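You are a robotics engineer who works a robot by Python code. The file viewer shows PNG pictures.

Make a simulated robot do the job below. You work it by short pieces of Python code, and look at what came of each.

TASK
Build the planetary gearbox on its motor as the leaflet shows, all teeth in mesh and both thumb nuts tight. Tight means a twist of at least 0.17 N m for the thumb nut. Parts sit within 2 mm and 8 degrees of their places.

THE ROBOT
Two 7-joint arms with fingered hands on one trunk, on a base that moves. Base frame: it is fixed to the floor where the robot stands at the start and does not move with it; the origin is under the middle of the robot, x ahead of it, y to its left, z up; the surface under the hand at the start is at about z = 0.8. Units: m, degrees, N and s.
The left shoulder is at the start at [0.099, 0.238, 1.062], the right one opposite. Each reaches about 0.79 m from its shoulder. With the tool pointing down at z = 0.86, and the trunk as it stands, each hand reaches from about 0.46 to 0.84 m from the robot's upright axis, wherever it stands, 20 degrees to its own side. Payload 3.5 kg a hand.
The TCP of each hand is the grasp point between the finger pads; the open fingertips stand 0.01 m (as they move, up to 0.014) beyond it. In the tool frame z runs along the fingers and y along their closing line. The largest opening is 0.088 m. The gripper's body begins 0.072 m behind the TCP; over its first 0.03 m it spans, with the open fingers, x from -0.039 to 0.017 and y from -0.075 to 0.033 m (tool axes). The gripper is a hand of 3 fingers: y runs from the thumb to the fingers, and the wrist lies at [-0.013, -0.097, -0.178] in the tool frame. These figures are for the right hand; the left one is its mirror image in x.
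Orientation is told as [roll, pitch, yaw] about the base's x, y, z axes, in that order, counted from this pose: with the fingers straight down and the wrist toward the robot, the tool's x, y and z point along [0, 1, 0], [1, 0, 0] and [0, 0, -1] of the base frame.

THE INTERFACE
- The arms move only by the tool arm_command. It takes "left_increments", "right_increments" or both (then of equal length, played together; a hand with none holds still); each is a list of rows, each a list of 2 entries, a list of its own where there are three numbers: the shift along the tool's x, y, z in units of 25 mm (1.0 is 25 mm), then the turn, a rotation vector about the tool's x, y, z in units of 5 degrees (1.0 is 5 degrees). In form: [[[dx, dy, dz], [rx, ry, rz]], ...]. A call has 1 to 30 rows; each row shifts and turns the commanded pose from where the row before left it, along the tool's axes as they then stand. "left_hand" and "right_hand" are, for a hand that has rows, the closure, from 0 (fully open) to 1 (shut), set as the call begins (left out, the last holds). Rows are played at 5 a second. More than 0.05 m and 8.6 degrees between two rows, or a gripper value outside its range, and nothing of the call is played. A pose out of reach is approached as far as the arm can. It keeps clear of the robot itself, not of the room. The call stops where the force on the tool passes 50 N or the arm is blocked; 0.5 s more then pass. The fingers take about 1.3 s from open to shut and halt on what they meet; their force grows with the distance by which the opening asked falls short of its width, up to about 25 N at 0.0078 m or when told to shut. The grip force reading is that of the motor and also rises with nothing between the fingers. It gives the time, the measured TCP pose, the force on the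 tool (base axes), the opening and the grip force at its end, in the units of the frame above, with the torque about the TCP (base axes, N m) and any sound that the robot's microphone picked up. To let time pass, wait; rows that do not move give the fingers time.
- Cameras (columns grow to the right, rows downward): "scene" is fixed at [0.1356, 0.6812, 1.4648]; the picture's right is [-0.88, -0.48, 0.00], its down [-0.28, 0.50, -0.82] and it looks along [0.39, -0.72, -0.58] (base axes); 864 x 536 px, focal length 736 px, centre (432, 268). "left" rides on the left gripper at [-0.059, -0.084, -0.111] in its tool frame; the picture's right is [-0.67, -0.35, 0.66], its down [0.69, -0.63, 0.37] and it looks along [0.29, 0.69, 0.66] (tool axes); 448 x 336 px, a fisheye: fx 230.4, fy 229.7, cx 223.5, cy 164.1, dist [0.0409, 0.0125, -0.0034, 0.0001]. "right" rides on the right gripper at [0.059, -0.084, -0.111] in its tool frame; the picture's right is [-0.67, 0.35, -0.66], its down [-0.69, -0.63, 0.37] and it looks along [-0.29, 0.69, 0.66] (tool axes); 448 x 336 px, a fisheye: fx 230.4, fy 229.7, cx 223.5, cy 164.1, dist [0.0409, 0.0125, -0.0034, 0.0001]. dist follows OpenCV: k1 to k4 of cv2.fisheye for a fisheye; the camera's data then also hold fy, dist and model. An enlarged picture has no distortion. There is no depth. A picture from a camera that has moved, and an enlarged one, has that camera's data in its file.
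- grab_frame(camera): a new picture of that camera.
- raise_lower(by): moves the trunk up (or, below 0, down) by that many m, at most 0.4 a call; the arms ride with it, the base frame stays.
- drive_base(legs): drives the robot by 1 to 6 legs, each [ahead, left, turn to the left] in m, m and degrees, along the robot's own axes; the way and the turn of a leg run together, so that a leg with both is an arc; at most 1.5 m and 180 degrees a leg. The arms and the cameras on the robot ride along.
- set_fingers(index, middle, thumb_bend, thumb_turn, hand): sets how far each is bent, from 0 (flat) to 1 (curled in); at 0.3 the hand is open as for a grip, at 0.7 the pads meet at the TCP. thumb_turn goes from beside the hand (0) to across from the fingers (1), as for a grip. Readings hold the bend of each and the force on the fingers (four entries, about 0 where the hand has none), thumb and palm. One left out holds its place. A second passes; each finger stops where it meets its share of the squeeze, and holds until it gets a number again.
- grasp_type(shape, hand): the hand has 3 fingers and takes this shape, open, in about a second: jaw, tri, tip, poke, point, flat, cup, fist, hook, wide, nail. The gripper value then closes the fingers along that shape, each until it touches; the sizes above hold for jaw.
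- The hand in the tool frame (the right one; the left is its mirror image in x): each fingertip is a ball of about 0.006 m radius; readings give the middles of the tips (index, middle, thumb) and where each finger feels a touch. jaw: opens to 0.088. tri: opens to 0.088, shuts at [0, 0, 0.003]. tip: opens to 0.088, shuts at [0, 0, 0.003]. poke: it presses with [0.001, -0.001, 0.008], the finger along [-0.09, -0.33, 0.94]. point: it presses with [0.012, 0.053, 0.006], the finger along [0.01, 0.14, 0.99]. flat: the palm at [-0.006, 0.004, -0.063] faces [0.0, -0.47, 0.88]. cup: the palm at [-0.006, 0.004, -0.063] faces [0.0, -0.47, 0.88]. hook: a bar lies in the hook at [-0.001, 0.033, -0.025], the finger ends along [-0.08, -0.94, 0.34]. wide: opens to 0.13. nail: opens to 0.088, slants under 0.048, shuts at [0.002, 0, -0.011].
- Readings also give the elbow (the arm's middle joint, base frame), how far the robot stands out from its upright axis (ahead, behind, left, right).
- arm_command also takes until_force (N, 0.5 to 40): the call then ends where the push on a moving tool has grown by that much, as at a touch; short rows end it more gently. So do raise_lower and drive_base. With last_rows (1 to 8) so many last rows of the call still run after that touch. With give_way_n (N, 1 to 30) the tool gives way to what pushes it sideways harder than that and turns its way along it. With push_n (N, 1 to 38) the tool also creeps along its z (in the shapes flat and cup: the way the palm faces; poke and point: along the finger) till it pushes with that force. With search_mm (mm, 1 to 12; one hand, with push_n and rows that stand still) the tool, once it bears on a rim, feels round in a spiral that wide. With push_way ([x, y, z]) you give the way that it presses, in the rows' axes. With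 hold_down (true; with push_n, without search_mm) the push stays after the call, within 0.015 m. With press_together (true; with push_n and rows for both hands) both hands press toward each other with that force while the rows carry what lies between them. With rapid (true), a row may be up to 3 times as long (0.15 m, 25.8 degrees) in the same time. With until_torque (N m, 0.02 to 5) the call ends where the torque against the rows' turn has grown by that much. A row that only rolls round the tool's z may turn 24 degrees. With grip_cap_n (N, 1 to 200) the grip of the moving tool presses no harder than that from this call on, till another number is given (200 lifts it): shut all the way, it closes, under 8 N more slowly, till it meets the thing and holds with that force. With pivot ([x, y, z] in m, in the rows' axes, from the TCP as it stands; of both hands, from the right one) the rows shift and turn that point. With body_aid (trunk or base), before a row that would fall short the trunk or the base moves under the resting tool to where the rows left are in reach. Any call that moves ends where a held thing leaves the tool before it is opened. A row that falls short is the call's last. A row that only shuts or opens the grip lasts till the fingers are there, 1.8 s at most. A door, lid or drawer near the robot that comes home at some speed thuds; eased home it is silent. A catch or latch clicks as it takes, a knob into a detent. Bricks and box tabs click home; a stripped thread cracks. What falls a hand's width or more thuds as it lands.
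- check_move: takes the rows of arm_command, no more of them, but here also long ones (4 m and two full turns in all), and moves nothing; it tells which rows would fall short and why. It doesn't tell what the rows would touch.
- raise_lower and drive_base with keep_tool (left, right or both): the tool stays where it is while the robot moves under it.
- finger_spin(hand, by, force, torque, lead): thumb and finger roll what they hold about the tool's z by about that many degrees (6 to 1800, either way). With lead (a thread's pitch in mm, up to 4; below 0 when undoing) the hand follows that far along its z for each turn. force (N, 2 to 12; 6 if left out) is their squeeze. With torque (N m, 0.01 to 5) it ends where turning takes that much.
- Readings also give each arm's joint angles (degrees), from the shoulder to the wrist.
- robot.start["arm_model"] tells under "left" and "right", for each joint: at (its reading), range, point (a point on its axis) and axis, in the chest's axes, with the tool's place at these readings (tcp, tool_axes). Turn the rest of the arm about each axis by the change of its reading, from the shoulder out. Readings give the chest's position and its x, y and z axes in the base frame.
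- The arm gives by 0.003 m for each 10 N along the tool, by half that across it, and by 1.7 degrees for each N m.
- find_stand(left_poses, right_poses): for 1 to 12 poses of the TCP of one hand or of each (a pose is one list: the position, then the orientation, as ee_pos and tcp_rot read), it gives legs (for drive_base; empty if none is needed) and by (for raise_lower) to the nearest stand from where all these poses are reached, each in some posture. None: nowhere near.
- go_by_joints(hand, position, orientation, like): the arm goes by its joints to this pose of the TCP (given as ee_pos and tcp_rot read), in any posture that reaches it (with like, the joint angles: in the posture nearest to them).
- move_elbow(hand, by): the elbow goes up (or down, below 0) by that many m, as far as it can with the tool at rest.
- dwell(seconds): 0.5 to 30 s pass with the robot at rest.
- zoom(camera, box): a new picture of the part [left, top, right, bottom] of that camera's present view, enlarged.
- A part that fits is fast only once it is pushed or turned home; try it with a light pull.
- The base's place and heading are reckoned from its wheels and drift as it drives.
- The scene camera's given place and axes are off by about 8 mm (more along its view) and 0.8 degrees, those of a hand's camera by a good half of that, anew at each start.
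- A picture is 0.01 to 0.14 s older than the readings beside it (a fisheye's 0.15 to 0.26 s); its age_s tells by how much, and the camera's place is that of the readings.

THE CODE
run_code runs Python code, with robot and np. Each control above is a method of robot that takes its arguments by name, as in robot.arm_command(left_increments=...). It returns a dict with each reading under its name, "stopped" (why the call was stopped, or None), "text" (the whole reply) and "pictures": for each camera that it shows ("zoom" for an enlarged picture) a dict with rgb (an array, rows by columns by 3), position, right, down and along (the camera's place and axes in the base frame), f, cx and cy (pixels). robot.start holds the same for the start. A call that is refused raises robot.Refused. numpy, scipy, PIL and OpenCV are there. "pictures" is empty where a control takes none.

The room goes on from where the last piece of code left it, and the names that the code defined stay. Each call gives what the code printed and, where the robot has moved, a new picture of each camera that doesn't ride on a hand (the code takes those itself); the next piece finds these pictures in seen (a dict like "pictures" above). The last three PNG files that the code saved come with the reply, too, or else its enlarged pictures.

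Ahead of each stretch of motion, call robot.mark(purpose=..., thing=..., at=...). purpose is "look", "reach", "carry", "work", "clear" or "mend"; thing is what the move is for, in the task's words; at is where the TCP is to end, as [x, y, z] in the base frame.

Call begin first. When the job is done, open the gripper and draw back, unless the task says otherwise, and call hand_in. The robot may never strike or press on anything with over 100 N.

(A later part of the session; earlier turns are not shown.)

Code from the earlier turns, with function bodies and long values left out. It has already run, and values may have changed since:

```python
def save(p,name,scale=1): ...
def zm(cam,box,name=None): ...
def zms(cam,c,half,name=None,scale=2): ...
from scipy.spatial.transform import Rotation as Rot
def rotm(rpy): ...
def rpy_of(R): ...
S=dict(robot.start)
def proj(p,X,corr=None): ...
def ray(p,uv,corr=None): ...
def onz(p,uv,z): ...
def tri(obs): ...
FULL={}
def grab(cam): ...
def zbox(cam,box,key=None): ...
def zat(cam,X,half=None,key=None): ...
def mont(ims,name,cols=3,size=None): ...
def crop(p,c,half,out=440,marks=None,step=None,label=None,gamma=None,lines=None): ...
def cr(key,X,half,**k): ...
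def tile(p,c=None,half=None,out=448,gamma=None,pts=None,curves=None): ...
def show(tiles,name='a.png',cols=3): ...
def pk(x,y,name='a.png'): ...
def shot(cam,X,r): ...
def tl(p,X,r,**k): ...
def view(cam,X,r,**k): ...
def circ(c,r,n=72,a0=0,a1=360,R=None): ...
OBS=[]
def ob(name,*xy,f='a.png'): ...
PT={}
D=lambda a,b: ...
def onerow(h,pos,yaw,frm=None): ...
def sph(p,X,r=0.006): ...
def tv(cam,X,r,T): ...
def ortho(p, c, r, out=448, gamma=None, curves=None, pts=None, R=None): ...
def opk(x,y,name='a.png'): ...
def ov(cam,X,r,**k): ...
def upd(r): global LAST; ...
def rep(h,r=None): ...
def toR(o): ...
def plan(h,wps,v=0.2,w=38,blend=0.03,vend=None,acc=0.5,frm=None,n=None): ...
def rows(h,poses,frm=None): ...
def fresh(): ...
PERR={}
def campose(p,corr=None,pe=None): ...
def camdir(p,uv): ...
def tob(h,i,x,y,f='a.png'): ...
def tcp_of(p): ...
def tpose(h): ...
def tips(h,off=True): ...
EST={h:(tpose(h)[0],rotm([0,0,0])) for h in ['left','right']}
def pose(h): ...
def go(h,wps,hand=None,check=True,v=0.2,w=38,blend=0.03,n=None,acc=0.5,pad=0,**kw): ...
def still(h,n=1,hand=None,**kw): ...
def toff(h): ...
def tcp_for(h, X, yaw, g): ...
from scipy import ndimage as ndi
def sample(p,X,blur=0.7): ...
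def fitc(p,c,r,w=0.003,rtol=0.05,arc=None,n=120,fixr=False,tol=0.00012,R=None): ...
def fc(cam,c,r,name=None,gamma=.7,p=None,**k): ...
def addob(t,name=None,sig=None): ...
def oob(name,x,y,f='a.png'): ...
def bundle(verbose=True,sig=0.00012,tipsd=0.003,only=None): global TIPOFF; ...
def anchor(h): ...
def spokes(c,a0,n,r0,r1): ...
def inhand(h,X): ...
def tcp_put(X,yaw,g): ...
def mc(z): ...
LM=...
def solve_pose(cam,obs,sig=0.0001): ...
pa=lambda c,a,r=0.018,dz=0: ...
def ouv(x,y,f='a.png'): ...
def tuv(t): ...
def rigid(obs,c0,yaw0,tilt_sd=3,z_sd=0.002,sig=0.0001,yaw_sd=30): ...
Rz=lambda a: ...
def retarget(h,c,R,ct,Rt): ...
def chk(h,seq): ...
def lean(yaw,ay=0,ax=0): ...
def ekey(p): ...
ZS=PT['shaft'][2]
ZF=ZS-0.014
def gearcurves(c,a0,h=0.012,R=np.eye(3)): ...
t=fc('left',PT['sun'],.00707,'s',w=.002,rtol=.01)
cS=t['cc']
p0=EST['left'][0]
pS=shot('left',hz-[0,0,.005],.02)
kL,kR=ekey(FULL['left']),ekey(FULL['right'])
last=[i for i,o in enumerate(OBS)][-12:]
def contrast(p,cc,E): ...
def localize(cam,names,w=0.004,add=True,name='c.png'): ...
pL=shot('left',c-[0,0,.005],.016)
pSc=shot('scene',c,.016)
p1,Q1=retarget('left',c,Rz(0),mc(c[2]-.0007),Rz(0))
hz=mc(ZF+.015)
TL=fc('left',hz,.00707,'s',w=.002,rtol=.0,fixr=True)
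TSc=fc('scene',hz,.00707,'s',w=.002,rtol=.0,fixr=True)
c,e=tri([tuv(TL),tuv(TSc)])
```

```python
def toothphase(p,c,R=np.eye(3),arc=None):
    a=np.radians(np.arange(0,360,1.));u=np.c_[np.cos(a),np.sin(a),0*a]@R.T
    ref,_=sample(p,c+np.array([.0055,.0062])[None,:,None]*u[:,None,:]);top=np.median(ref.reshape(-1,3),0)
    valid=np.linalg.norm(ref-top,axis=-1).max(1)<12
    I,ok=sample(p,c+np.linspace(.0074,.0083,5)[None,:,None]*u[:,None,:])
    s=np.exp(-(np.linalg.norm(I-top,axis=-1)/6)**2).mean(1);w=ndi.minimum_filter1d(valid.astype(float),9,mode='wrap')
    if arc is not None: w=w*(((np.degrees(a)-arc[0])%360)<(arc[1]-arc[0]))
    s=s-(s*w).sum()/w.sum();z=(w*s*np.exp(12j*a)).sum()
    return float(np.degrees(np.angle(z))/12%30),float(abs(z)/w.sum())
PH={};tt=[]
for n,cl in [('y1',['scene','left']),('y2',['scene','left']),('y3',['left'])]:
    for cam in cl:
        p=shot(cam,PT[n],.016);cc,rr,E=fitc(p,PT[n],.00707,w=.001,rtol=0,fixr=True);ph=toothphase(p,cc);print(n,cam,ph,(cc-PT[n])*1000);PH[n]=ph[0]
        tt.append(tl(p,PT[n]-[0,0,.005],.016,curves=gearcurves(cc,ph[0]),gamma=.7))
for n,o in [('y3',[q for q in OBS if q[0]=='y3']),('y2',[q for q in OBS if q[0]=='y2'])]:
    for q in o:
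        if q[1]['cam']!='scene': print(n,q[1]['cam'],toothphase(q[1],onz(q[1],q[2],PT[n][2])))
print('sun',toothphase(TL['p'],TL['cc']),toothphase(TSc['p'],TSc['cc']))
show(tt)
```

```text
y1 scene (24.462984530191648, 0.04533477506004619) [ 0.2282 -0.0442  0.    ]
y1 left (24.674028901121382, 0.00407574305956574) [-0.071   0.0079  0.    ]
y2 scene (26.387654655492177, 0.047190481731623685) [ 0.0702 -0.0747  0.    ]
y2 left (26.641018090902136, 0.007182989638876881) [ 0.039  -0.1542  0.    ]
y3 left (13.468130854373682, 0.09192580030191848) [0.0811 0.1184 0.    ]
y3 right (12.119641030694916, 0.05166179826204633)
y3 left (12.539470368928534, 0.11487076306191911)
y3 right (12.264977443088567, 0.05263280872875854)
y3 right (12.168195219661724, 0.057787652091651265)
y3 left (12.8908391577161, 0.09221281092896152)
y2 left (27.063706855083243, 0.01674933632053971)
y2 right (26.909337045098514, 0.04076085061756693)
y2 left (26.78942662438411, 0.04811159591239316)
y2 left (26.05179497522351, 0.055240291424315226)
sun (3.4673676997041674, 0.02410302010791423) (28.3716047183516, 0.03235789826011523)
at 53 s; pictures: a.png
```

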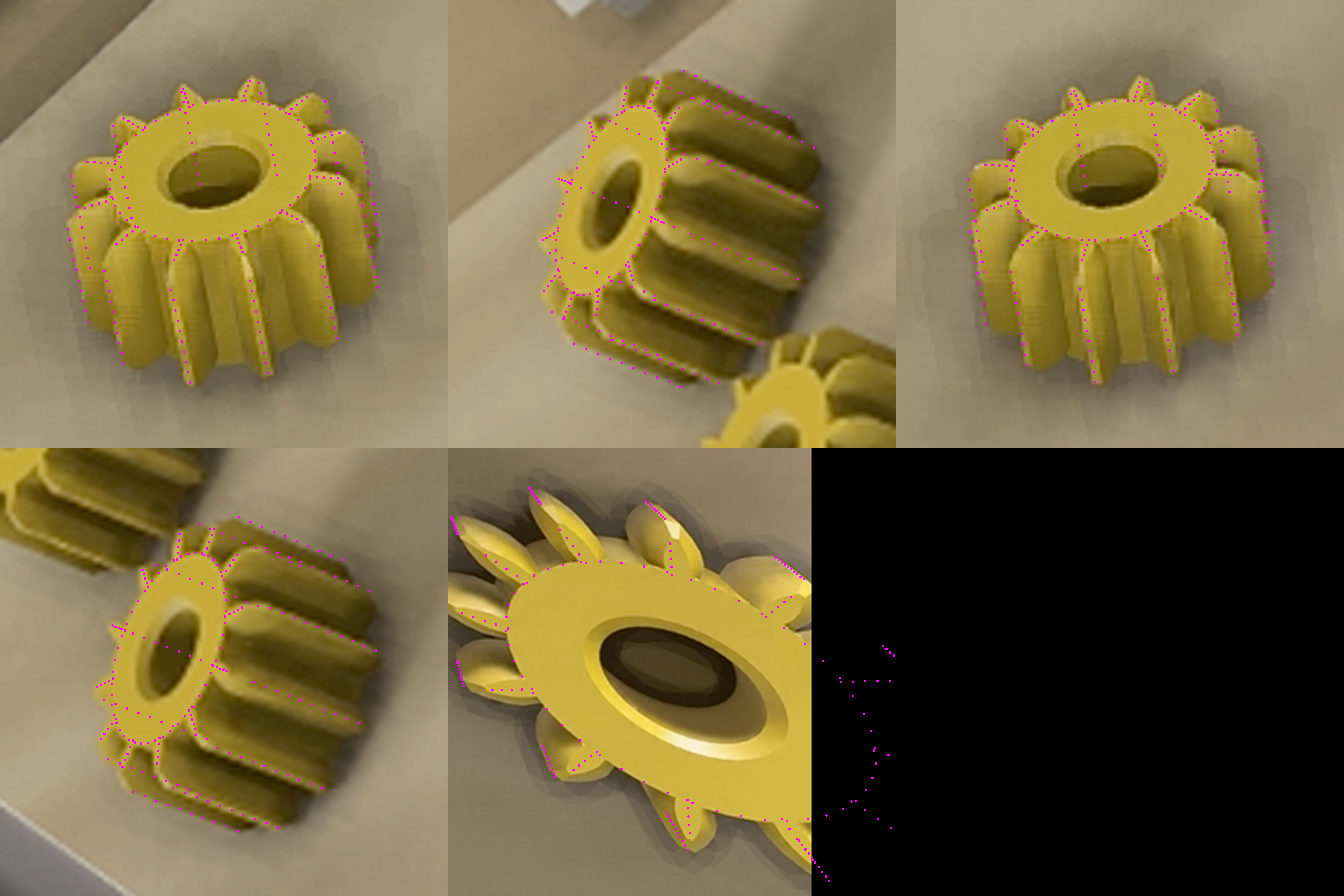

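```python
PH.update(y1=24.5,y2=26.6,y3=12.3)
anchor('left');p0,Q0=EST['left']
robot.mark(purpose='clear',thing='sun gear',at=[float(x) for x in p0+[0,0,.05]])
still('left',1,hand=0.63)
GP=[-0.0002,-0.0008,0.0028]
tg=tcp_for('left',PT['y2']-[0,0,.004],-18.4,GP)
robot.mark(purpose='reach',thing='planet gear',at=[float(x) for x in tg])
go('left',[(p0+[0,0,.06],lean(26,6)),(tg+[-.01,-.01,.11],-15),(tg+[0,0,.012],-18.4)],v=0.2,blend=.045,hand=0.6,pad=2)
fresh();localize('left',['y2','y1','nutA','nutB','studL','studR'],name='b.png')
localize('right',['nutA','nutB','y3','ringN','studL','studR'],name='c.png',w=.002)
print(tpose('left')[0],EST['left'][0])
hz=mc(ZF+.015)
TR=fc('right',hz,.00707,'s',w=.002,rtol=.0,fixr=True);TSc=fc('scene',hz,.00707,'s',w=.002,rtol=.0,fixr=True)
c,e=tri([tuv(TR),tuv(TSc)]);print(c,(c-hz)*1000,e,toothphase(TR['p'],TR['cc']),toothphase(TSc['p'],TSc['cc']))
show([TR,TSc,view('right',hz,.035),view('scene',hz,.035),tv('left',PT['y2'],.035,tips('left'))])
```

```text
t=54.1 stop=None pos=[0.4921, 0.0295, 0.8841] rot=[8.0, 0.0, 31.7] F=[0.1, 0.5, 0.0] M=[-0.04, 0.03, 0.03] w=0.0308 grip=0.0 ff=[0.0, 0.1, 0.0, 0.1, 0.1, 0.0]
   tips=[[0.0005, 0.0218, 0.0042], [0.0072, -0.0027, -0.0406], [-0.0001, -0.0224, 0.0033]] q=[116.1, 32.5, -92.1, 104.7, 118.2, -123.2, 167.2]
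14 rows t=57.7 stop=None pos=[0.6385, 0.1874, 0.8348] rot=[0.0, 0.1, -18.3] F=[0.5, -0.5, 0.1] M=[0.0, -0.03, 0.04] w=0.0325 grip=0.2 ff=[0.0, 0.0, 0.1, 0.0, 0.0, 0.1]
   tips=[[0.0001, 0.0231, 0.0036], [0.0072, -0.0027, -0.0406], [-0.0002, -0.0246, 0.0026]] q=[74.6, 58.8, -56.2, 93.1, 79.3, -70.5, 54.6]
left pose err [-0.56  1.39  1.22] [-0.   -0.01  0.01] sd [0.17 0.13 0.3 ] res {'y2': 0.02, 'nutA': 0.02}
left pose err [-0.56  1.38  1.23] [-0.   -0.01  0.01] sd [0.17 0.13 0.3 ] res {'y2': 0.02, 'nutA': 0.02}
right pose err [-0.17  0.52 -0.74] [ 0.06  0.1  -0.02] sd [0.22 0.21 0.21] res {'nutA': 0.0, 'nutB': 0.01, 'y3': 0.02, 'ringN': 0.04, 'studL': 0.02, 'studR': 0.04}
right pose err [-0.17  0.52 -0.74] [ 0.06  0.1  -0.02] sd [0.22 0.21 0.21] res {'nutA': 0.0, 'nutB': 0.01, 'y3': 0.02, 'ringN': 0.04, 'studL': 0.02, 'studR': 0.04}
[0.6392 0.1901 0.8336] [0.6396 0.1879 0.835 ]
right s c [0.4905 0.0308 0.8846] d [-0.49  0.13] r 7.07 n 69
scene s c [0.4904 0.0311 0.8846] d [-0.58  0.39] r 7.07 n 71
[0.4905 0.0309 0.8844] [-0.4388  0.1621 -0.2039] [1.602400716807018e-05, 1.602400716790593e-05] (2.54478813476231, 0.10723022810506681) (2.895619963268629, 0.04663074813066172)
at 58 s; pictures: scene, b.png, c.png, a.png
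```

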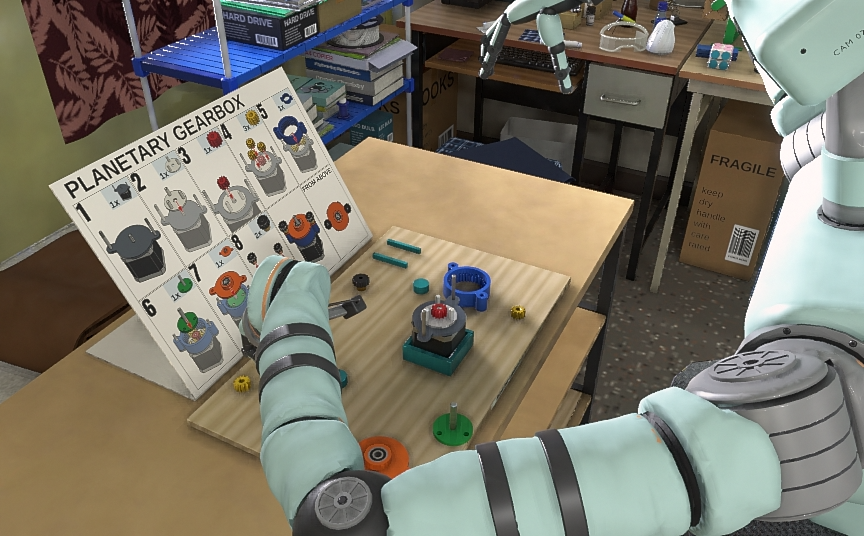

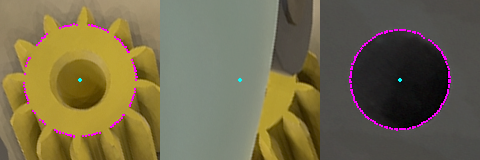

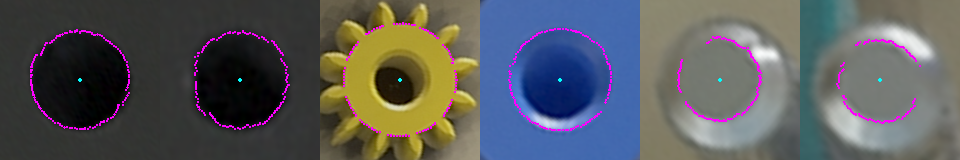

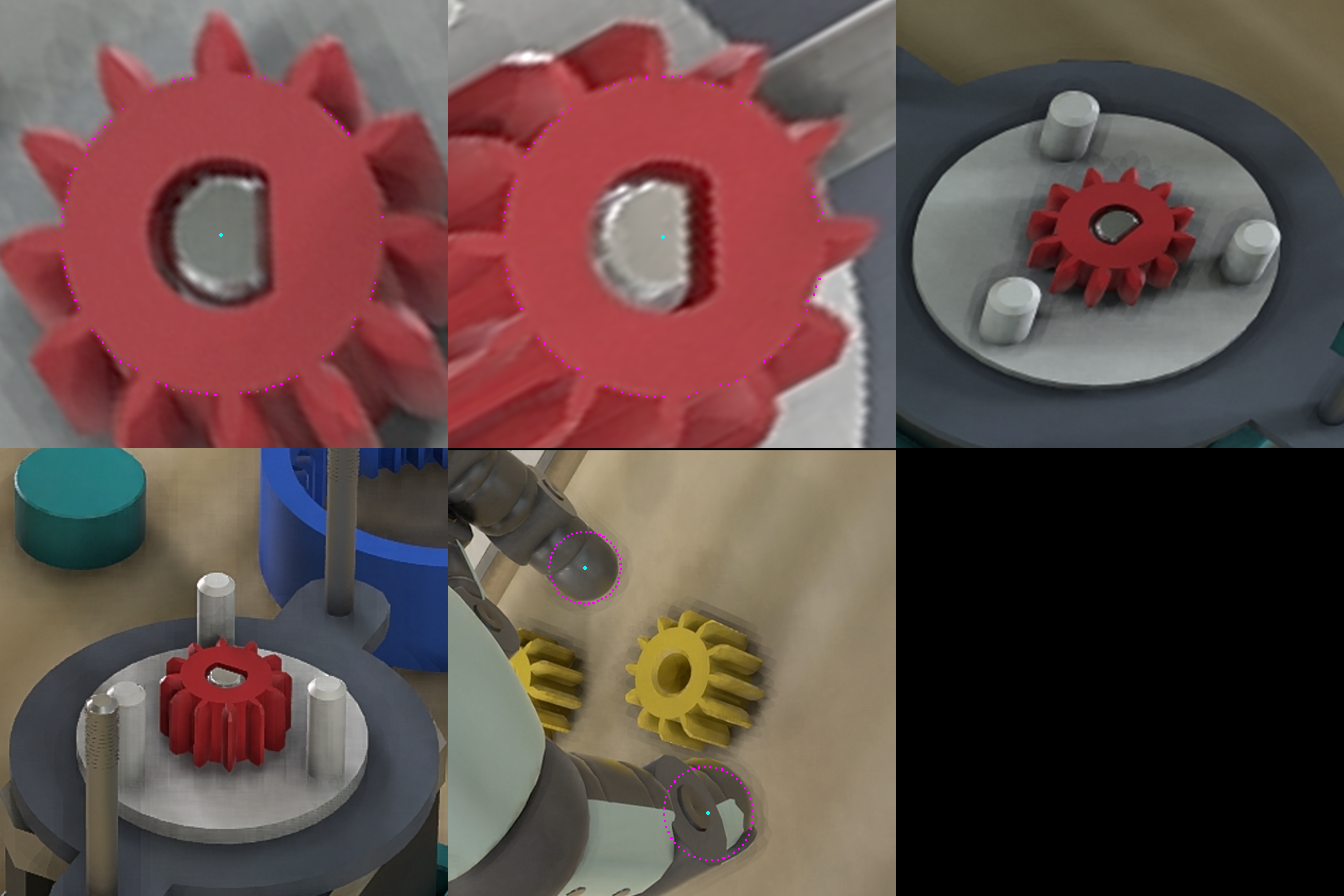

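```python
def mpin(n,cl,w=.0012):
    ts=[fc(cam,PT[n],.00198,n,rtol=0,fixr=True,w=w) for cam in cl];return ts
TT={n:mpin(n,['right','scene']) for n in ['qA','qB','qC']}
show([TT[n][i] for i in (0,1) for n in TT],'b.png')
def descend_grip(h,name,yaw,dz=.004,cap=8):
    anchor(h);tg=tcp_for(h,PT[name]-[0,0,dz],yaw,np.array(GP)*[1 if h=='left' else -1,1,1]);p0=EST[h][0]
    go(h,[(np.r_[tg[:2],(p0[2]*2+tg[2])/3],yaw),(tg,yaw)],v=.04,blend=.004,hand=0.64)
    still(h,1,hand=1.0,grip_cap_n=cap);print(S.get(h+'_touch'))
descend_grip('left','y2',-18.4)
fresh();localize('left',['nutA','nutB','studL'],name='c.png',add=False)
t=fc('left',PT['y2'],.00707,'y2',w=.002,rtol=0,fixr=True)
show([t,tl(shot('left',PT['y2']-[0,0,.005],.02),PT['y2']-[0,0,.005],.016,curves=gearcurves(t['cc'],PH['y2']),gamma=.7),view('right',PT['y2'],.03)])
```

```text
right qA c [0.4999 0.0469 0.8894] d [ 0.81 -0.34] r 1.98 n 33
scene qA c [0.499  0.0472 0.8894] d [-0.07 -0.01] r 1.98 n 89
right qB c [0.4738 0.0305 0.8894] d [0.86 0.01] r 1.98 n 49
scene qB c [0.4728 0.0305 0.8894] d [-0.08  0.02] r 1.98 n 75
right qC c [0.5012 0.0159 0.8894] d [ 0.84 -0.28] r 1.98 n 44
scene qC c [0.5004 0.0162 0.8894] d [0.02 0.01] r 1.98 n 99
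2 rows t=58.5 stop=None pos=[0.6409, 0.1865, 0.8218] rot=[0.1, 0.1, -18.2] F=[-0.9, 0.3, -0.1] M=[-0.01, -0.01, 0.02] w=0.0301 grip=0.0 ff=[0.7, 0.1, 0.0, 0.0, 0.0, 0.1]
   tips=[[0.0, 0.023, 0.0033], [0.0072, -0.0027, -0.0406], [0.0003, -0.0227, 0.0034]] q=[73.7, 57.8, -56.5, 92.4, 77.7, -69.5, 54.6]
t=60.0 stop=None pos=[0.6407, 0.1863, 0.822] rot=[0.1, 0.1, -18.2] F=[0.0, -0.4, 0.7] M=[0.03, -0.02, 0.0] w=0.0123 grip=8.0 ff=[9.1, 0.0, 0.0, 0.0, 8.4, 0.0]
   tips=[[-0.0003, 0.0113, 0.0036], [0.0072, -0.0029, -0.0433], [-0.0003, -0.0153, 0.0029]] q=[73.7, 57.8, -56.5, 92.4, 77.7, -69.5, 54.6]
[[-0.0004, 0.0089, 0.0048], None, [-0.0006, -0.0113, 0.0027]]
left pose err [0.33 0.22 0.23] [ 0.  0. -0.] sd [0.36 0.57 1.03] res {'nutA': 0.0}
left pose err [0.33 0.22 0.23] [ 0.  0. -0.] sd [0.36 0.57 1.03] res {'nutA': 0.0}
left y2 c [0.6384 0.1856 0.8216] d [ 0.26 -1.  ] r 7.07 n 67
at 60 s; pictures: scene, b.png, c.png, a.png
```

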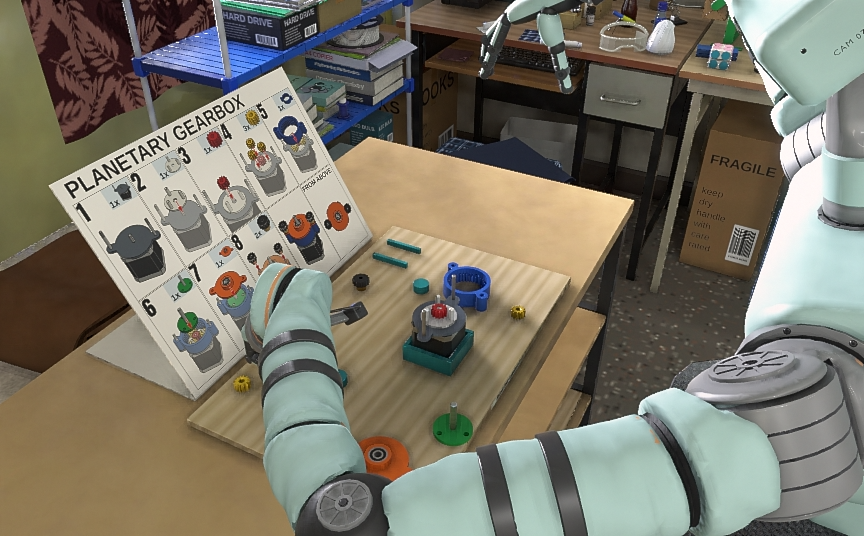

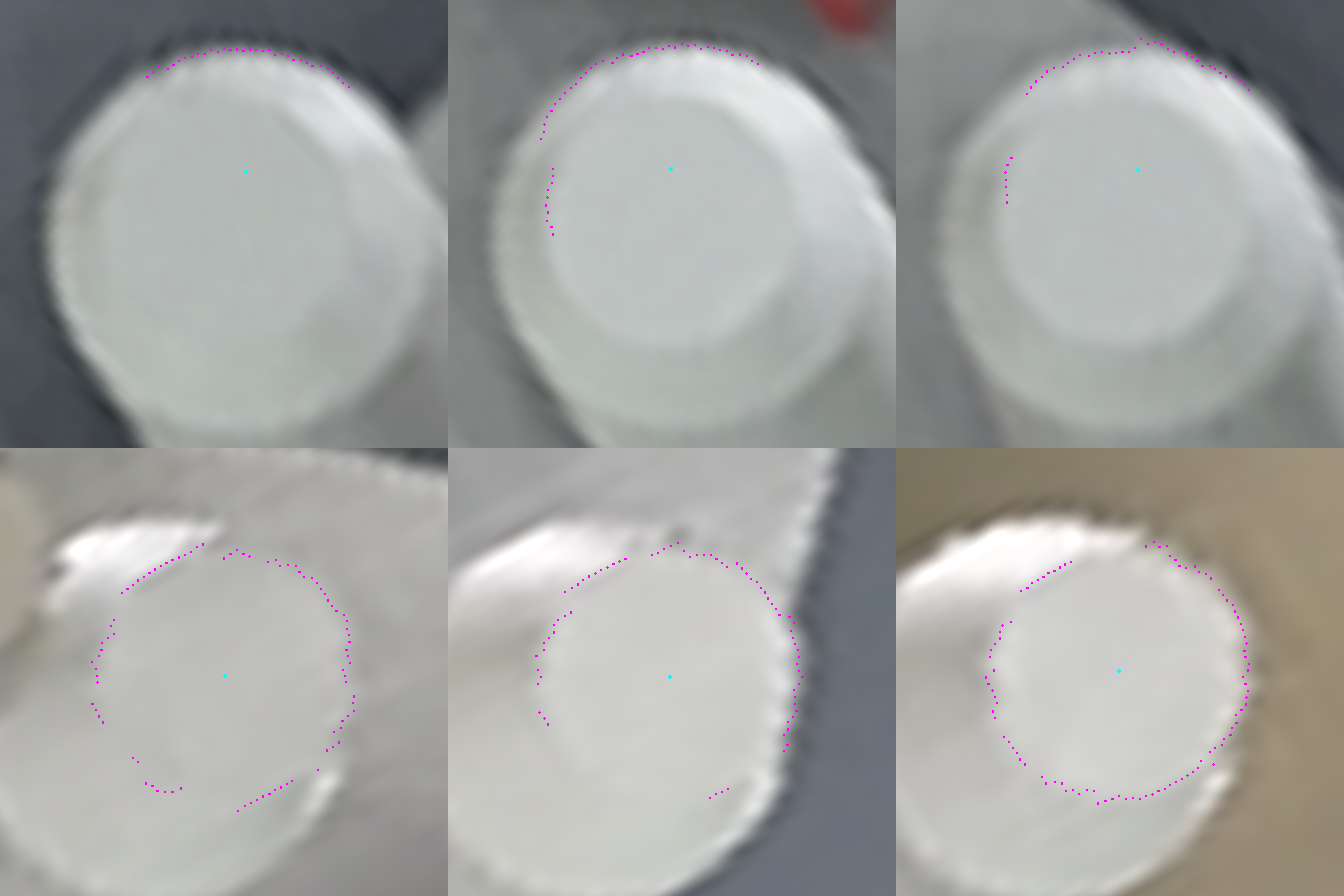

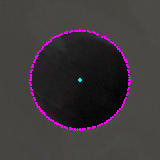

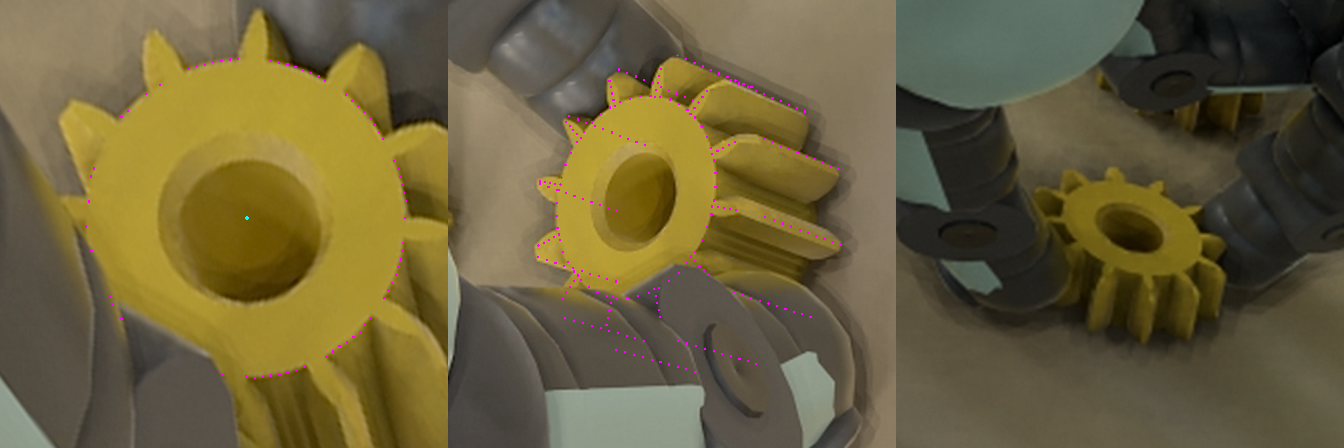

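```python
LM.update(qA=.00198,qB=.00198,qC=.00198,sunM=.00707);PT['sunM']=c.copy();SUNPH=2.6
LM.pop('sun',None)
def planet_phase(pin):
    d=PT[pin]-PT['sunM'];return (2*np.degrees(np.arctan2(d[1],d[0]))-SUNPH+15)%30
wrap30=lambda a:(a+15)%30-15
def carry_gear(h,cG,ph,pin,yaw_place,thing='planet gear',mid=None):
    p0,Q0=EST[h];yaw0=rpy_of(Q0)[2];dy=yaw_place-yaw0;dy+=wrap30(planet_phase(pin)-(ph+dy))
    hz=PT[pin]+[0,0,.015];p1,Q1=retarget(h,cG,Rz(0),hz,Rz(dy))
    robot.mark(purpose='carry',thing=thing,at=[float(x) for x in p1-[0,0,.02]])
    go(h,[(np.r_[p0[:2],0.925],yaw0+dy*.3),(p1+[0,0,.04],Q1),(p1,Q1)],v=0.18,w=41,blend=.04,pad=2)
    return hz,(ph+dy)%30
hz,ph=carry_gear('left',t['cc'],PH['y2'],'qA',-28)
fresh();localize('left',['nutB','ringN','ringF','y3','studR','qC','sunM','nutA'],name='b.png',add=False)
localize('right',['nutB','y3','ringN','ringF','studR'],name='c.png',w=.002,add=False)
TL=fc('left',hz,.00707,'s',w=.003,rtol=.0,fixr=True)
show([TL,tl(shot('left',hz-[0,0,.005],.02),hz-[0,0,.005],.016,curves=gearcurves(TL['cc'],ph),gamma=.7),view('left',hz,.05),view('right',hz,.04),view('scene',hz,.05)])
print(tpose('left')[0],EST['left'][0],ph)
```

```text
13 rows t=62.7 stop=None pos=[0.5015, 0.0471, 0.9055] rot=[-0.2, 0.0, -27.9] F=[0.7, 0.5, 0.5] M=[-0.02, 0.03, 0.0] w=0.0136 grip=8.0 ff=[9.8, 0.1, 0.0, 0.0, 8.8, 0.1]
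   tips=[[-0.0005, 0.0108, 0.003], [0.0078, -0.0033, -0.0489], [-0.0003, -0.0153, 0.0029]] q=[88.6, 54.2, -61.9, 121.5, 85.7, -90.6, 87.3]
left pose err [-0.28 -0.36  0.77] [-0.09 -0.07  0.04] sd [0.07 0.06 0.09] res {'nutB': 0.03, 'ringN': 0.18, 'ringF': 0.14, 'y3': 0.08, 'studR': 0.06, 'qC': 0.06, 'sunM': 0.01, 'nutA': 0.02}
left pose err [-0.27 -0.37  0.79] [-0.1  -0.07  0.04] sd [0.07 0.06 0.08] res {'nutB': 0.04, 'ringN': 0.05, 'ringF': 0.12, 'y3': 0.05, 'studR': 0.07, 'qC': 0.06, 'sunM': 0.02, 'nutA': 0.03}
right pose err [ 0.06  0.71 -0.76] [ 0.06  0.12 -0.02] sd [0.27 0.36 0.32] res {'nutB': 0.02, 'y3': 0.01, 'ringN': 0.04, 'studR': 0.04}
right pose err [ 0.05  0.72 -0.75] [ 0.06  0.12 -0.02] sd [0.27 0.36 0.32] res {'nutB': 0.02, 'y3': 0.01, 'ringN': 0.04, 'studR': 0.04}
left s c [0.501  0.0471 0.9044] d [ 1.86 -0.08] r 7.07 n 58
[0.5022 0.0481 0.9062] [0.5007 0.0494 0.9058] 16.932136683082632
at 63 s; pictures: scene, b.png, c.png, a.png
```

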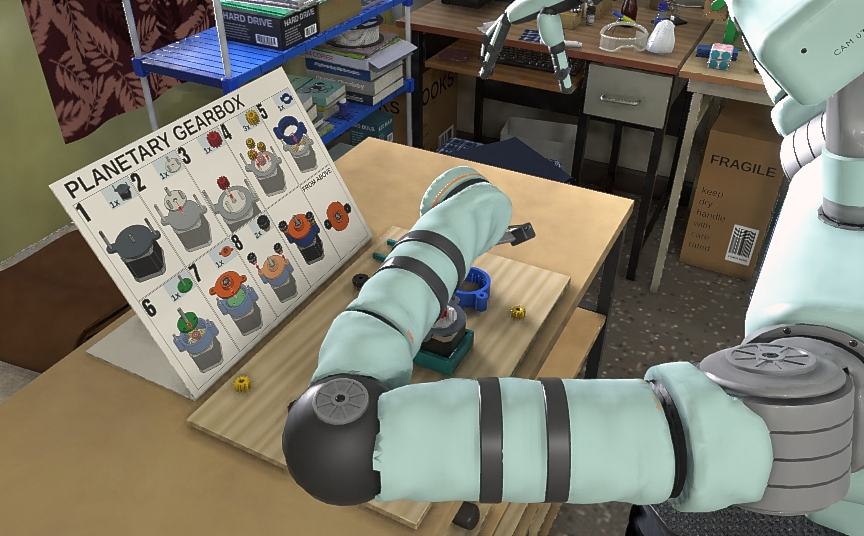

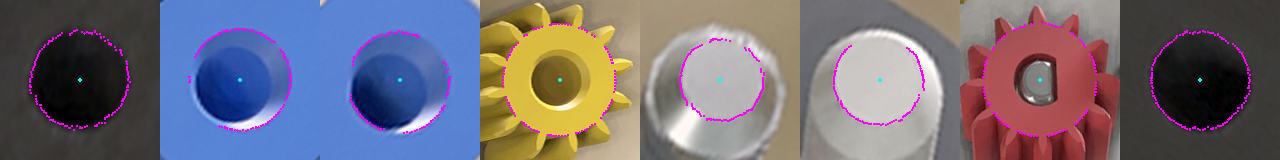

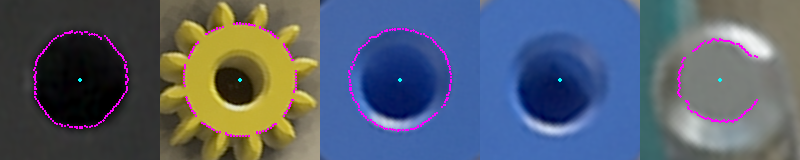

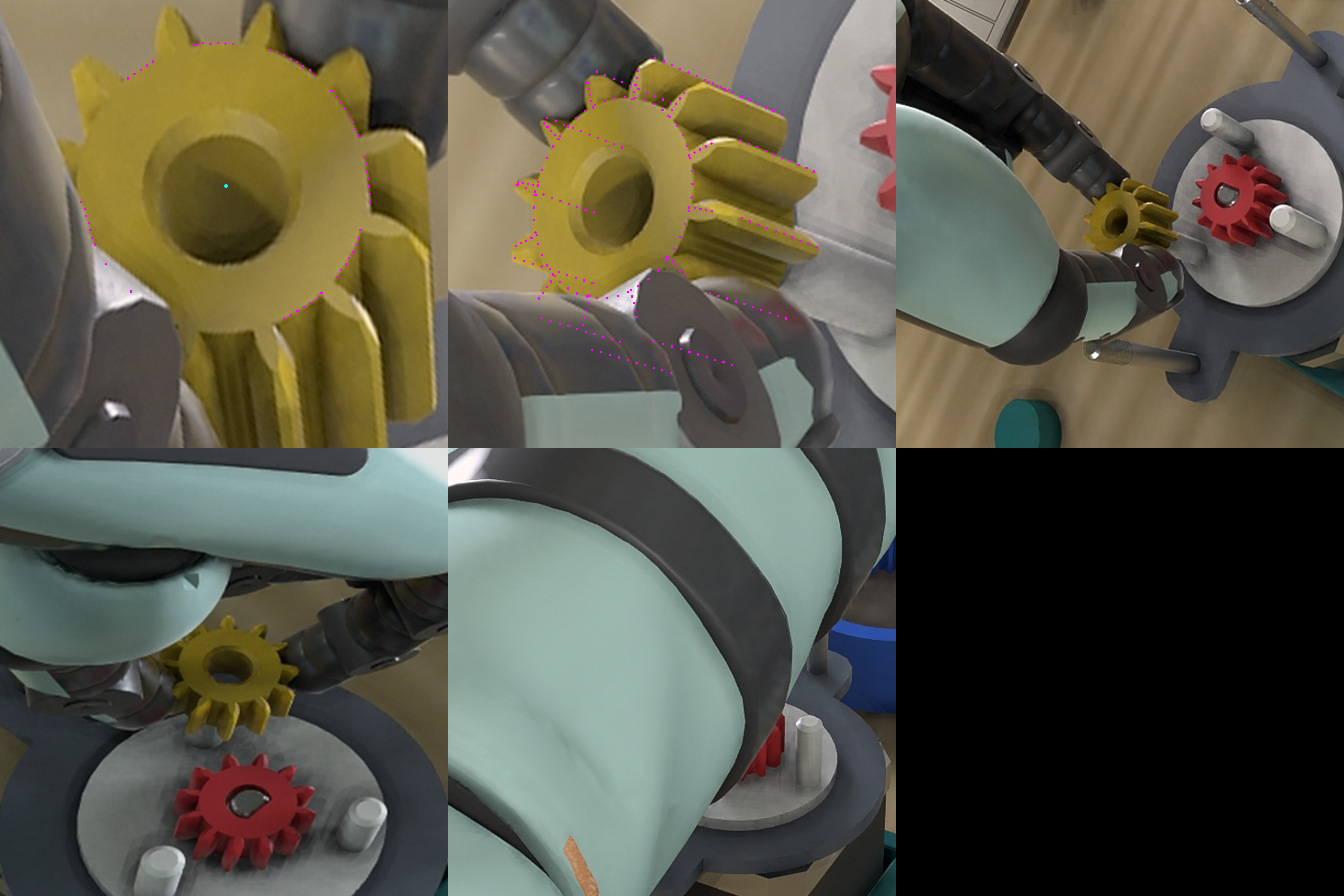

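```python
def gear_edges(C,c,R,ph):
    """edge samples (point, tangent) of a gear that face the camera at C"""
    P_=[];T_=[]
    for a in np.arange(0,360,3.):
        if abs(wrap30(a-ph))>7:
            u=R@pa([0,0,0],a,1.);P_.append(c+u*.00707);T_.append(R@pa([0,0,0],a+90,1.))
    v=R.T@(C-c);az=np.degrees(np.arctan2(v[1],v[0]))
    for k in range(12):
        a=ph+30*k;da=(a-az+180)%360-180
        if 14<abs(da)<80:   # silhouette side of the tip
            u=R@pa([0,0,0],a,1.);t=R@pa([0,0,0],a+90,1.)*np.sign(da)
            for z in np.linspace(.002,.010,14): P_.append(c+u*.0104+t*.0002-R[:,2]*z);T_.append(R[:,2])
    return np.array(P_),np.array(T_)
def fit_gear(pics,c,ph,tilt=(0,0),verbose=True):
    from scipy.optimize import minimize
    Gs=[]
    for p in pics:
        C,Rc=campose(p);px=p['f']/((c-C)@Rc[:,2]);I=np.sqrt(p['rgb'].astype(np.float32)/255)*255
        Gs.append([(ndi.gaussian_filter(I,(s,s,0),order=(0,1,0))*s,ndi.gaussian_filter(I,(s,s,0),order=(1,0,0))*s) for s in (max(1.2,.0002*px),max(.8,.00008*px))])
    E=[gear_edges(campose(p)[0]-c,np.zeros(3),np.eye(3),ph) for p in pics]
    def unp(x): return c+x[:3]*.001,Rot.from_rotvec(np.radians([x[3]*4,x[4]*4,0])).as_matrix()@Rz(x[5]*4)
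    def cost(x,l):
        cc,R=unp(x);s=0
        for p,G,(P_,T_) in zip(pics,Gs,E):
            X=cc+P_@R.T;uv=proj(p,X);t=proj(p,X+T_@R.T*1e-4)-uv;t/=np.linalg.norm(t,axis=1)[:,None];co=[uv[:,1]-.5,uv[:,0]-.5]
            gx=np.stack([ndi.map_coordinates(G[l][0][...,k],co,order=1) for k in range(3)],1);gy=np.stack([ndi.map_coordinates(G[l][1][...,k],co,order=1) for k in range(3)],1)
            n=np.linalg.norm(-gx*t[:,1:]+gy*t[:,:1],axis=1);tt=np.linalg.norm(gx*t[:,:1]+gy*t[:,1:],axis=1)
            s+=np.sqrt(np.maximum(n-tt,0)+.1).sum()
        return -s+3*x[2]**2+2*(x[3]**2+x[4]**2)
    x=np.r_[0,0,0,tilt[0]/4,tilt[1]/4,0]
    for l in (0,1): x=minimize(cost,x,args=(l,),method='Nelder-Mead',options=dict(initial_simplex=np.r_[[x],x+np.eye(6)*(.25 if l==0 else .08)],xatol=.005,fatol=.02,maxfev=900)).x
    cc,R=unp(x)
    if verbose: print('gear',np.round(cc,5),'shift',np.round(x[:3],2),'tilt',np.round(x[3:5]*4,2),'phase',round(ph+x[5]*4,2))
    return cc,R
def two_view(cl,hz,ph,w=.003):
    ts=[fc(cam,hz,.00707,'s',w=w,rtol=.0,fixr=True) for cam in cl]
    if len(cl)>1: c,e=tri([tuv(t) for t in ts]);print('tri',c,(c-hz)*1000,np.round(np.array(e)*1000,2))
    else: c=ts[0]['cc']
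    pics=[shot(cam,c-[0,0,.005],.018) for cam in cl];cc,R=fit_gear(pics,c,ph)
    show([tl(p,c-[0,0,.005],.014,curves=gearcurves(cc,ph,R=R),gamma=.7,out=600) for p in pics],cols=2);return cc,R
cG,RG=two_view(['left','right'],hz,ph)
print((cG-RG[:,2]*.012-PT['qA'])*1000)
```

```text
left s c [0.501  0.0471 0.9044] d [ 1.86 -0.08] r 7.07 n 57
right s c [0.5005 0.0474 0.9044] d [1.43 0.17] r 7.07 n 55
tri [0.5002 0.0471 0.9054] [ 1.06   -0.127   0.9661] [0.07 0.07]
gear [0.5004 0.0472 0.9051] shift [ 0.21  0.09 -0.33] tilt [ 0.33 -1.06] phase 16.27
[1.4955 0.0272 3.6336]
at 63 s; pictures: a.png
```

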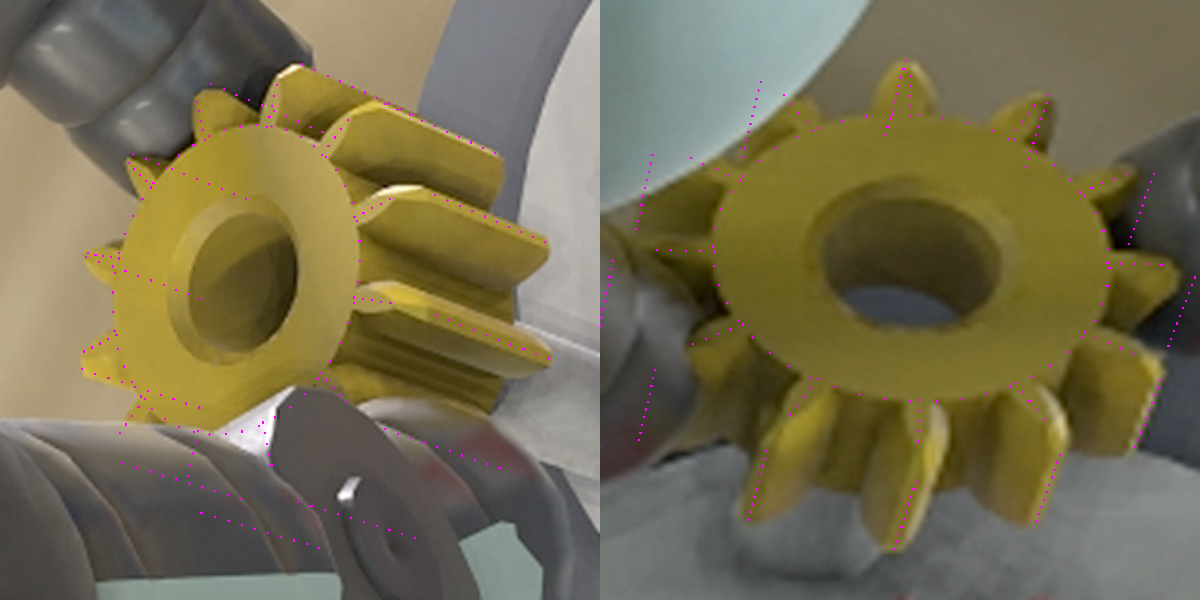

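```python
def insert_gear(h,cG,RG,ph,pin,short=.0004):
    anchor(h)
    yaw=np.degrees(Rot.from_matrix(RG).as_euler('xyz')[2]);dy=wrap30(planet_phase(pin)-(ph+yaw))
    p1,Q1=retarget(h,cG,RG,np.r_[PT[pin][:2],cG[2]-.0008],Rz(yaw+dy));dz=cG[2]-.0008-PT['sunM'][2]-short
    r=go(h,[(p1,Q1),(p1-[0,0,dz],Q1)],v=0.014,w=10,blend=.0005,until_force=3.5,pad=2);print(S.get(h+'_mean force'));return r
insert_gear('left',cG,RG,ph,'qA')
fresh();localize('left',['nutB','ringN','ringF','y3','studR','qC','sunM','nutA'],name='b.png',add=False)
hz=np.r_[PT['qA'][:2],PT['sunM'][2]]
TL=fc('left',hz,.00707,'s',w=.002,rtol=.0,fixr=True)
show([TL,view('left',hz-[.004,.008,0],.03),view('right',hz,.035)])
```

```text
10 rows t=64.9 stop=None pos=[0.4994, 0.0471, 0.8857] rot=[-0.8, 1.0, -27.5] F=[0.2, -0.4, -0.3] M=[-0.03, -0.03, -0.01] w=0.0132 grip=8.4 ff=[9.7, 0.0, 0.1, 0.0, 7.9, 0.1]
   tips=[[-0.0006, 0.0113, 0.0042], [0.0072, -0.0025, -0.0504], [-0.0013, -0.0146, 0.0022]] q=[86.4, 53.4, -62.9, 121.1, 83.2, -89.6, 87.4]
[-0.12, 0.04, 0.3]
left pose err [0.62 0.78 0.69] [-0.06 -0.   -0.12] sd [0.08 0.08 0.09] res {'nutB': 0.11, 'ringN': 0.09, 'ringF': 0.1, 'y3': 0.16, 'studR': 0.17, 'qC': 0.69, 'sunM': 0.23, 'nutA': 0.08}
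left pose err [0.62 0.78 0.69] [-0.06  0.   -0.12] sd [0.08 0.08 0.09] res {'nutB': 0.11, 'ringN': 0.09, 'ringF': 0.1, 'y3': 0.16, 'studR': 0.17, 'qC': 0.7, 'sunM': 0.23, 'nutA': 0.07}
left s c [0.4998 0.0466 0.8844] d [ 0.68 -0.61] r 7.07 n 66
at 65 s; pictures: scene, b.png, a.png
```

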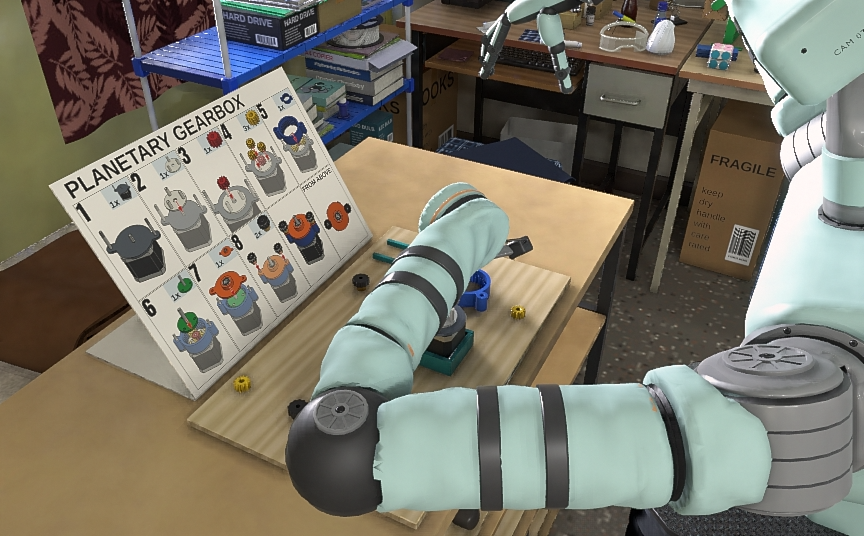

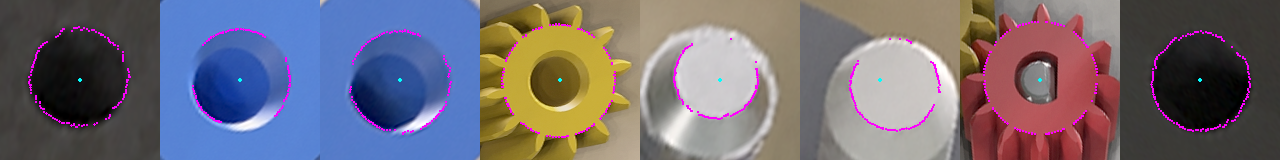

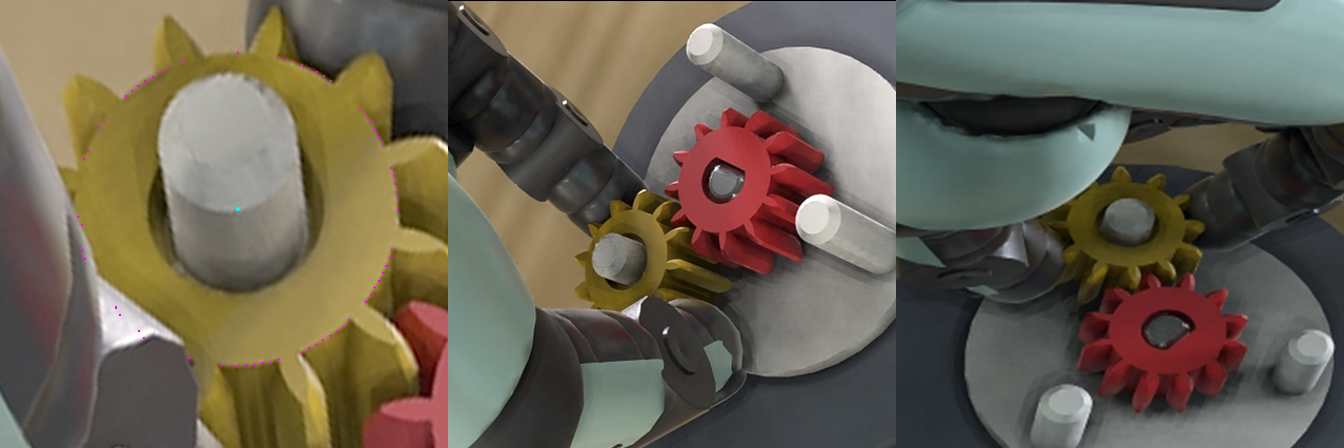

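```python
anchor('left');p0,Q0=EST['left']
robot.mark(purpose='clear',thing='planet gear',at=[float(x) for x in p0+[0,0,.05]])
still('left',1,hand=0.65)
YW=-50.5
tg=tcp_for('left',PT['y1']-[0,0,.0035],YW,GP)
robot.mark(purpose='reach',thing='planet gear',at=[float(x) for x in tg])
go('left',[(p0+[0,0,.06],-29),(tg+[-.02,-.015,.11],YW+3),(tg+[0,0,.012],YW)],v=0.2,blend=.045,hand=0.6,pad=2)
fresh();LM.pop('y2');localize('left',['y1','nutA','nutB','studL','studR','ringF','ringN'],name='b.png',add=False)
localize('right',['nutA','nutB','y3','ringN','studL','studR'],name='c.png',w=.002,add=False)
print(tpose('left')[0],EST['left'][0])
TT={n:mpin(n,['right','scene'],w=.0015) for n in ['qA','qB','qC']}
show([TT[n][i] for i in (0,1) for n in TT]+[view('right',hz,.035),view('scene',hz,.035),tv('left',PT['y1'],.035,tips('left'))])
```

```text
t=66.4 stop=None pos=[0.4994, 0.0471, 0.8856] rot=[-0.8, 1.1, -27.4] F=[-0.1, -0.1, -0.6] M=[0.03, 0.01, 0.01] w=0.0288 grip=0.0 ff=[0.0, 0.0, 0.1, 0.0, 0.1, 0.0]
   tips=[[-0.0003, 0.022, 0.0037], [0.0091, -0.004, -0.04], [-0.0011, -0.0234, 0.0032]] q=[86.4, 53.4, -62.9, 121.1, 83.3, -89.6, 87.5]
13 rows t=69.1 stop=None pos=[0.6702, 0.2079, 0.835] rot=[-0.1, 0.1, -50.3] F=[0.6, 0.2, -0.7] M=[-0.02, 0.03, 0.04] w=0.0316 grip=0.0 ff=[0.0, 0.0, 0.0, 0.0, 0.1, 0.0]
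   tips=[[0.0006, 0.023, 0.0048], [0.0091, -0.004, -0.04], [-0.0001, -0.024, 0.0032]] q=[73.5, 52.2, -45.8, 70.0, 107.6, -72.6, -5.0]
left pose err [ 0.59 -0.96  0.5 ] [-0.17  0.01  0.03] sd [0.11 0.09 0.22] res {'y1': 0.03, 'nutA': 0.02, 'nutB': 0.02}
left pose err [ 0.58 -0.95  0.5 ] [-0.17  0.01  0.03] sd [0.11 0.09 0.22] res {'y1': 0.03, 'nutA': 0.02, 'nutB': 0.02}
right pose err [-0.2   0.68 -0.67] [ 0.05  0.09 -0.02] sd [0.22 0.21 0.21] res {'nutA': 0.01, 'nutB': 0.01, 'y3': 0.0, 'ringN': 0.04, 'studL': 0.02, 'studR': 0.05}
right pose err [-0.2   0.67 -0.66] [ 0.05  0.09 -0.02] sd [0.22 0.21 0.21] res {'nutA': 0.01, 'nutB': 0.01, 'y3': 0.0, 'ringN': 0.04, 'studL': 0.02, 'studR': 0.05}
[0.6706 0.2082 0.8349] [0.6707 0.2089 0.8355]
right qA c [0.5    0.0462 0.8894] d [ 0.87 -1.  ] r 1.98 n 43
scene qA c [0.4995 0.0481 0.8894] d [0.41 0.9 ] r 1.98 n 34
right qB c [0.4736 0.0304 0.8894] d [ 0.66 -0.15] r 1.98 n 52
scene qB c [0.4727 0.0303 0.8894] d [-0.22 -0.21] r 1.98 n 96
right qC c [0.5008 0.0155 0.8894] d [ 0.36 -0.61] r 1.98 n 49
scene qC c [0.5    0.0155 0.8894] d [-0.44 -0.71] r 1.98 n 102
at 69 s; pictures: scene, b.png, c.png, a.png
```

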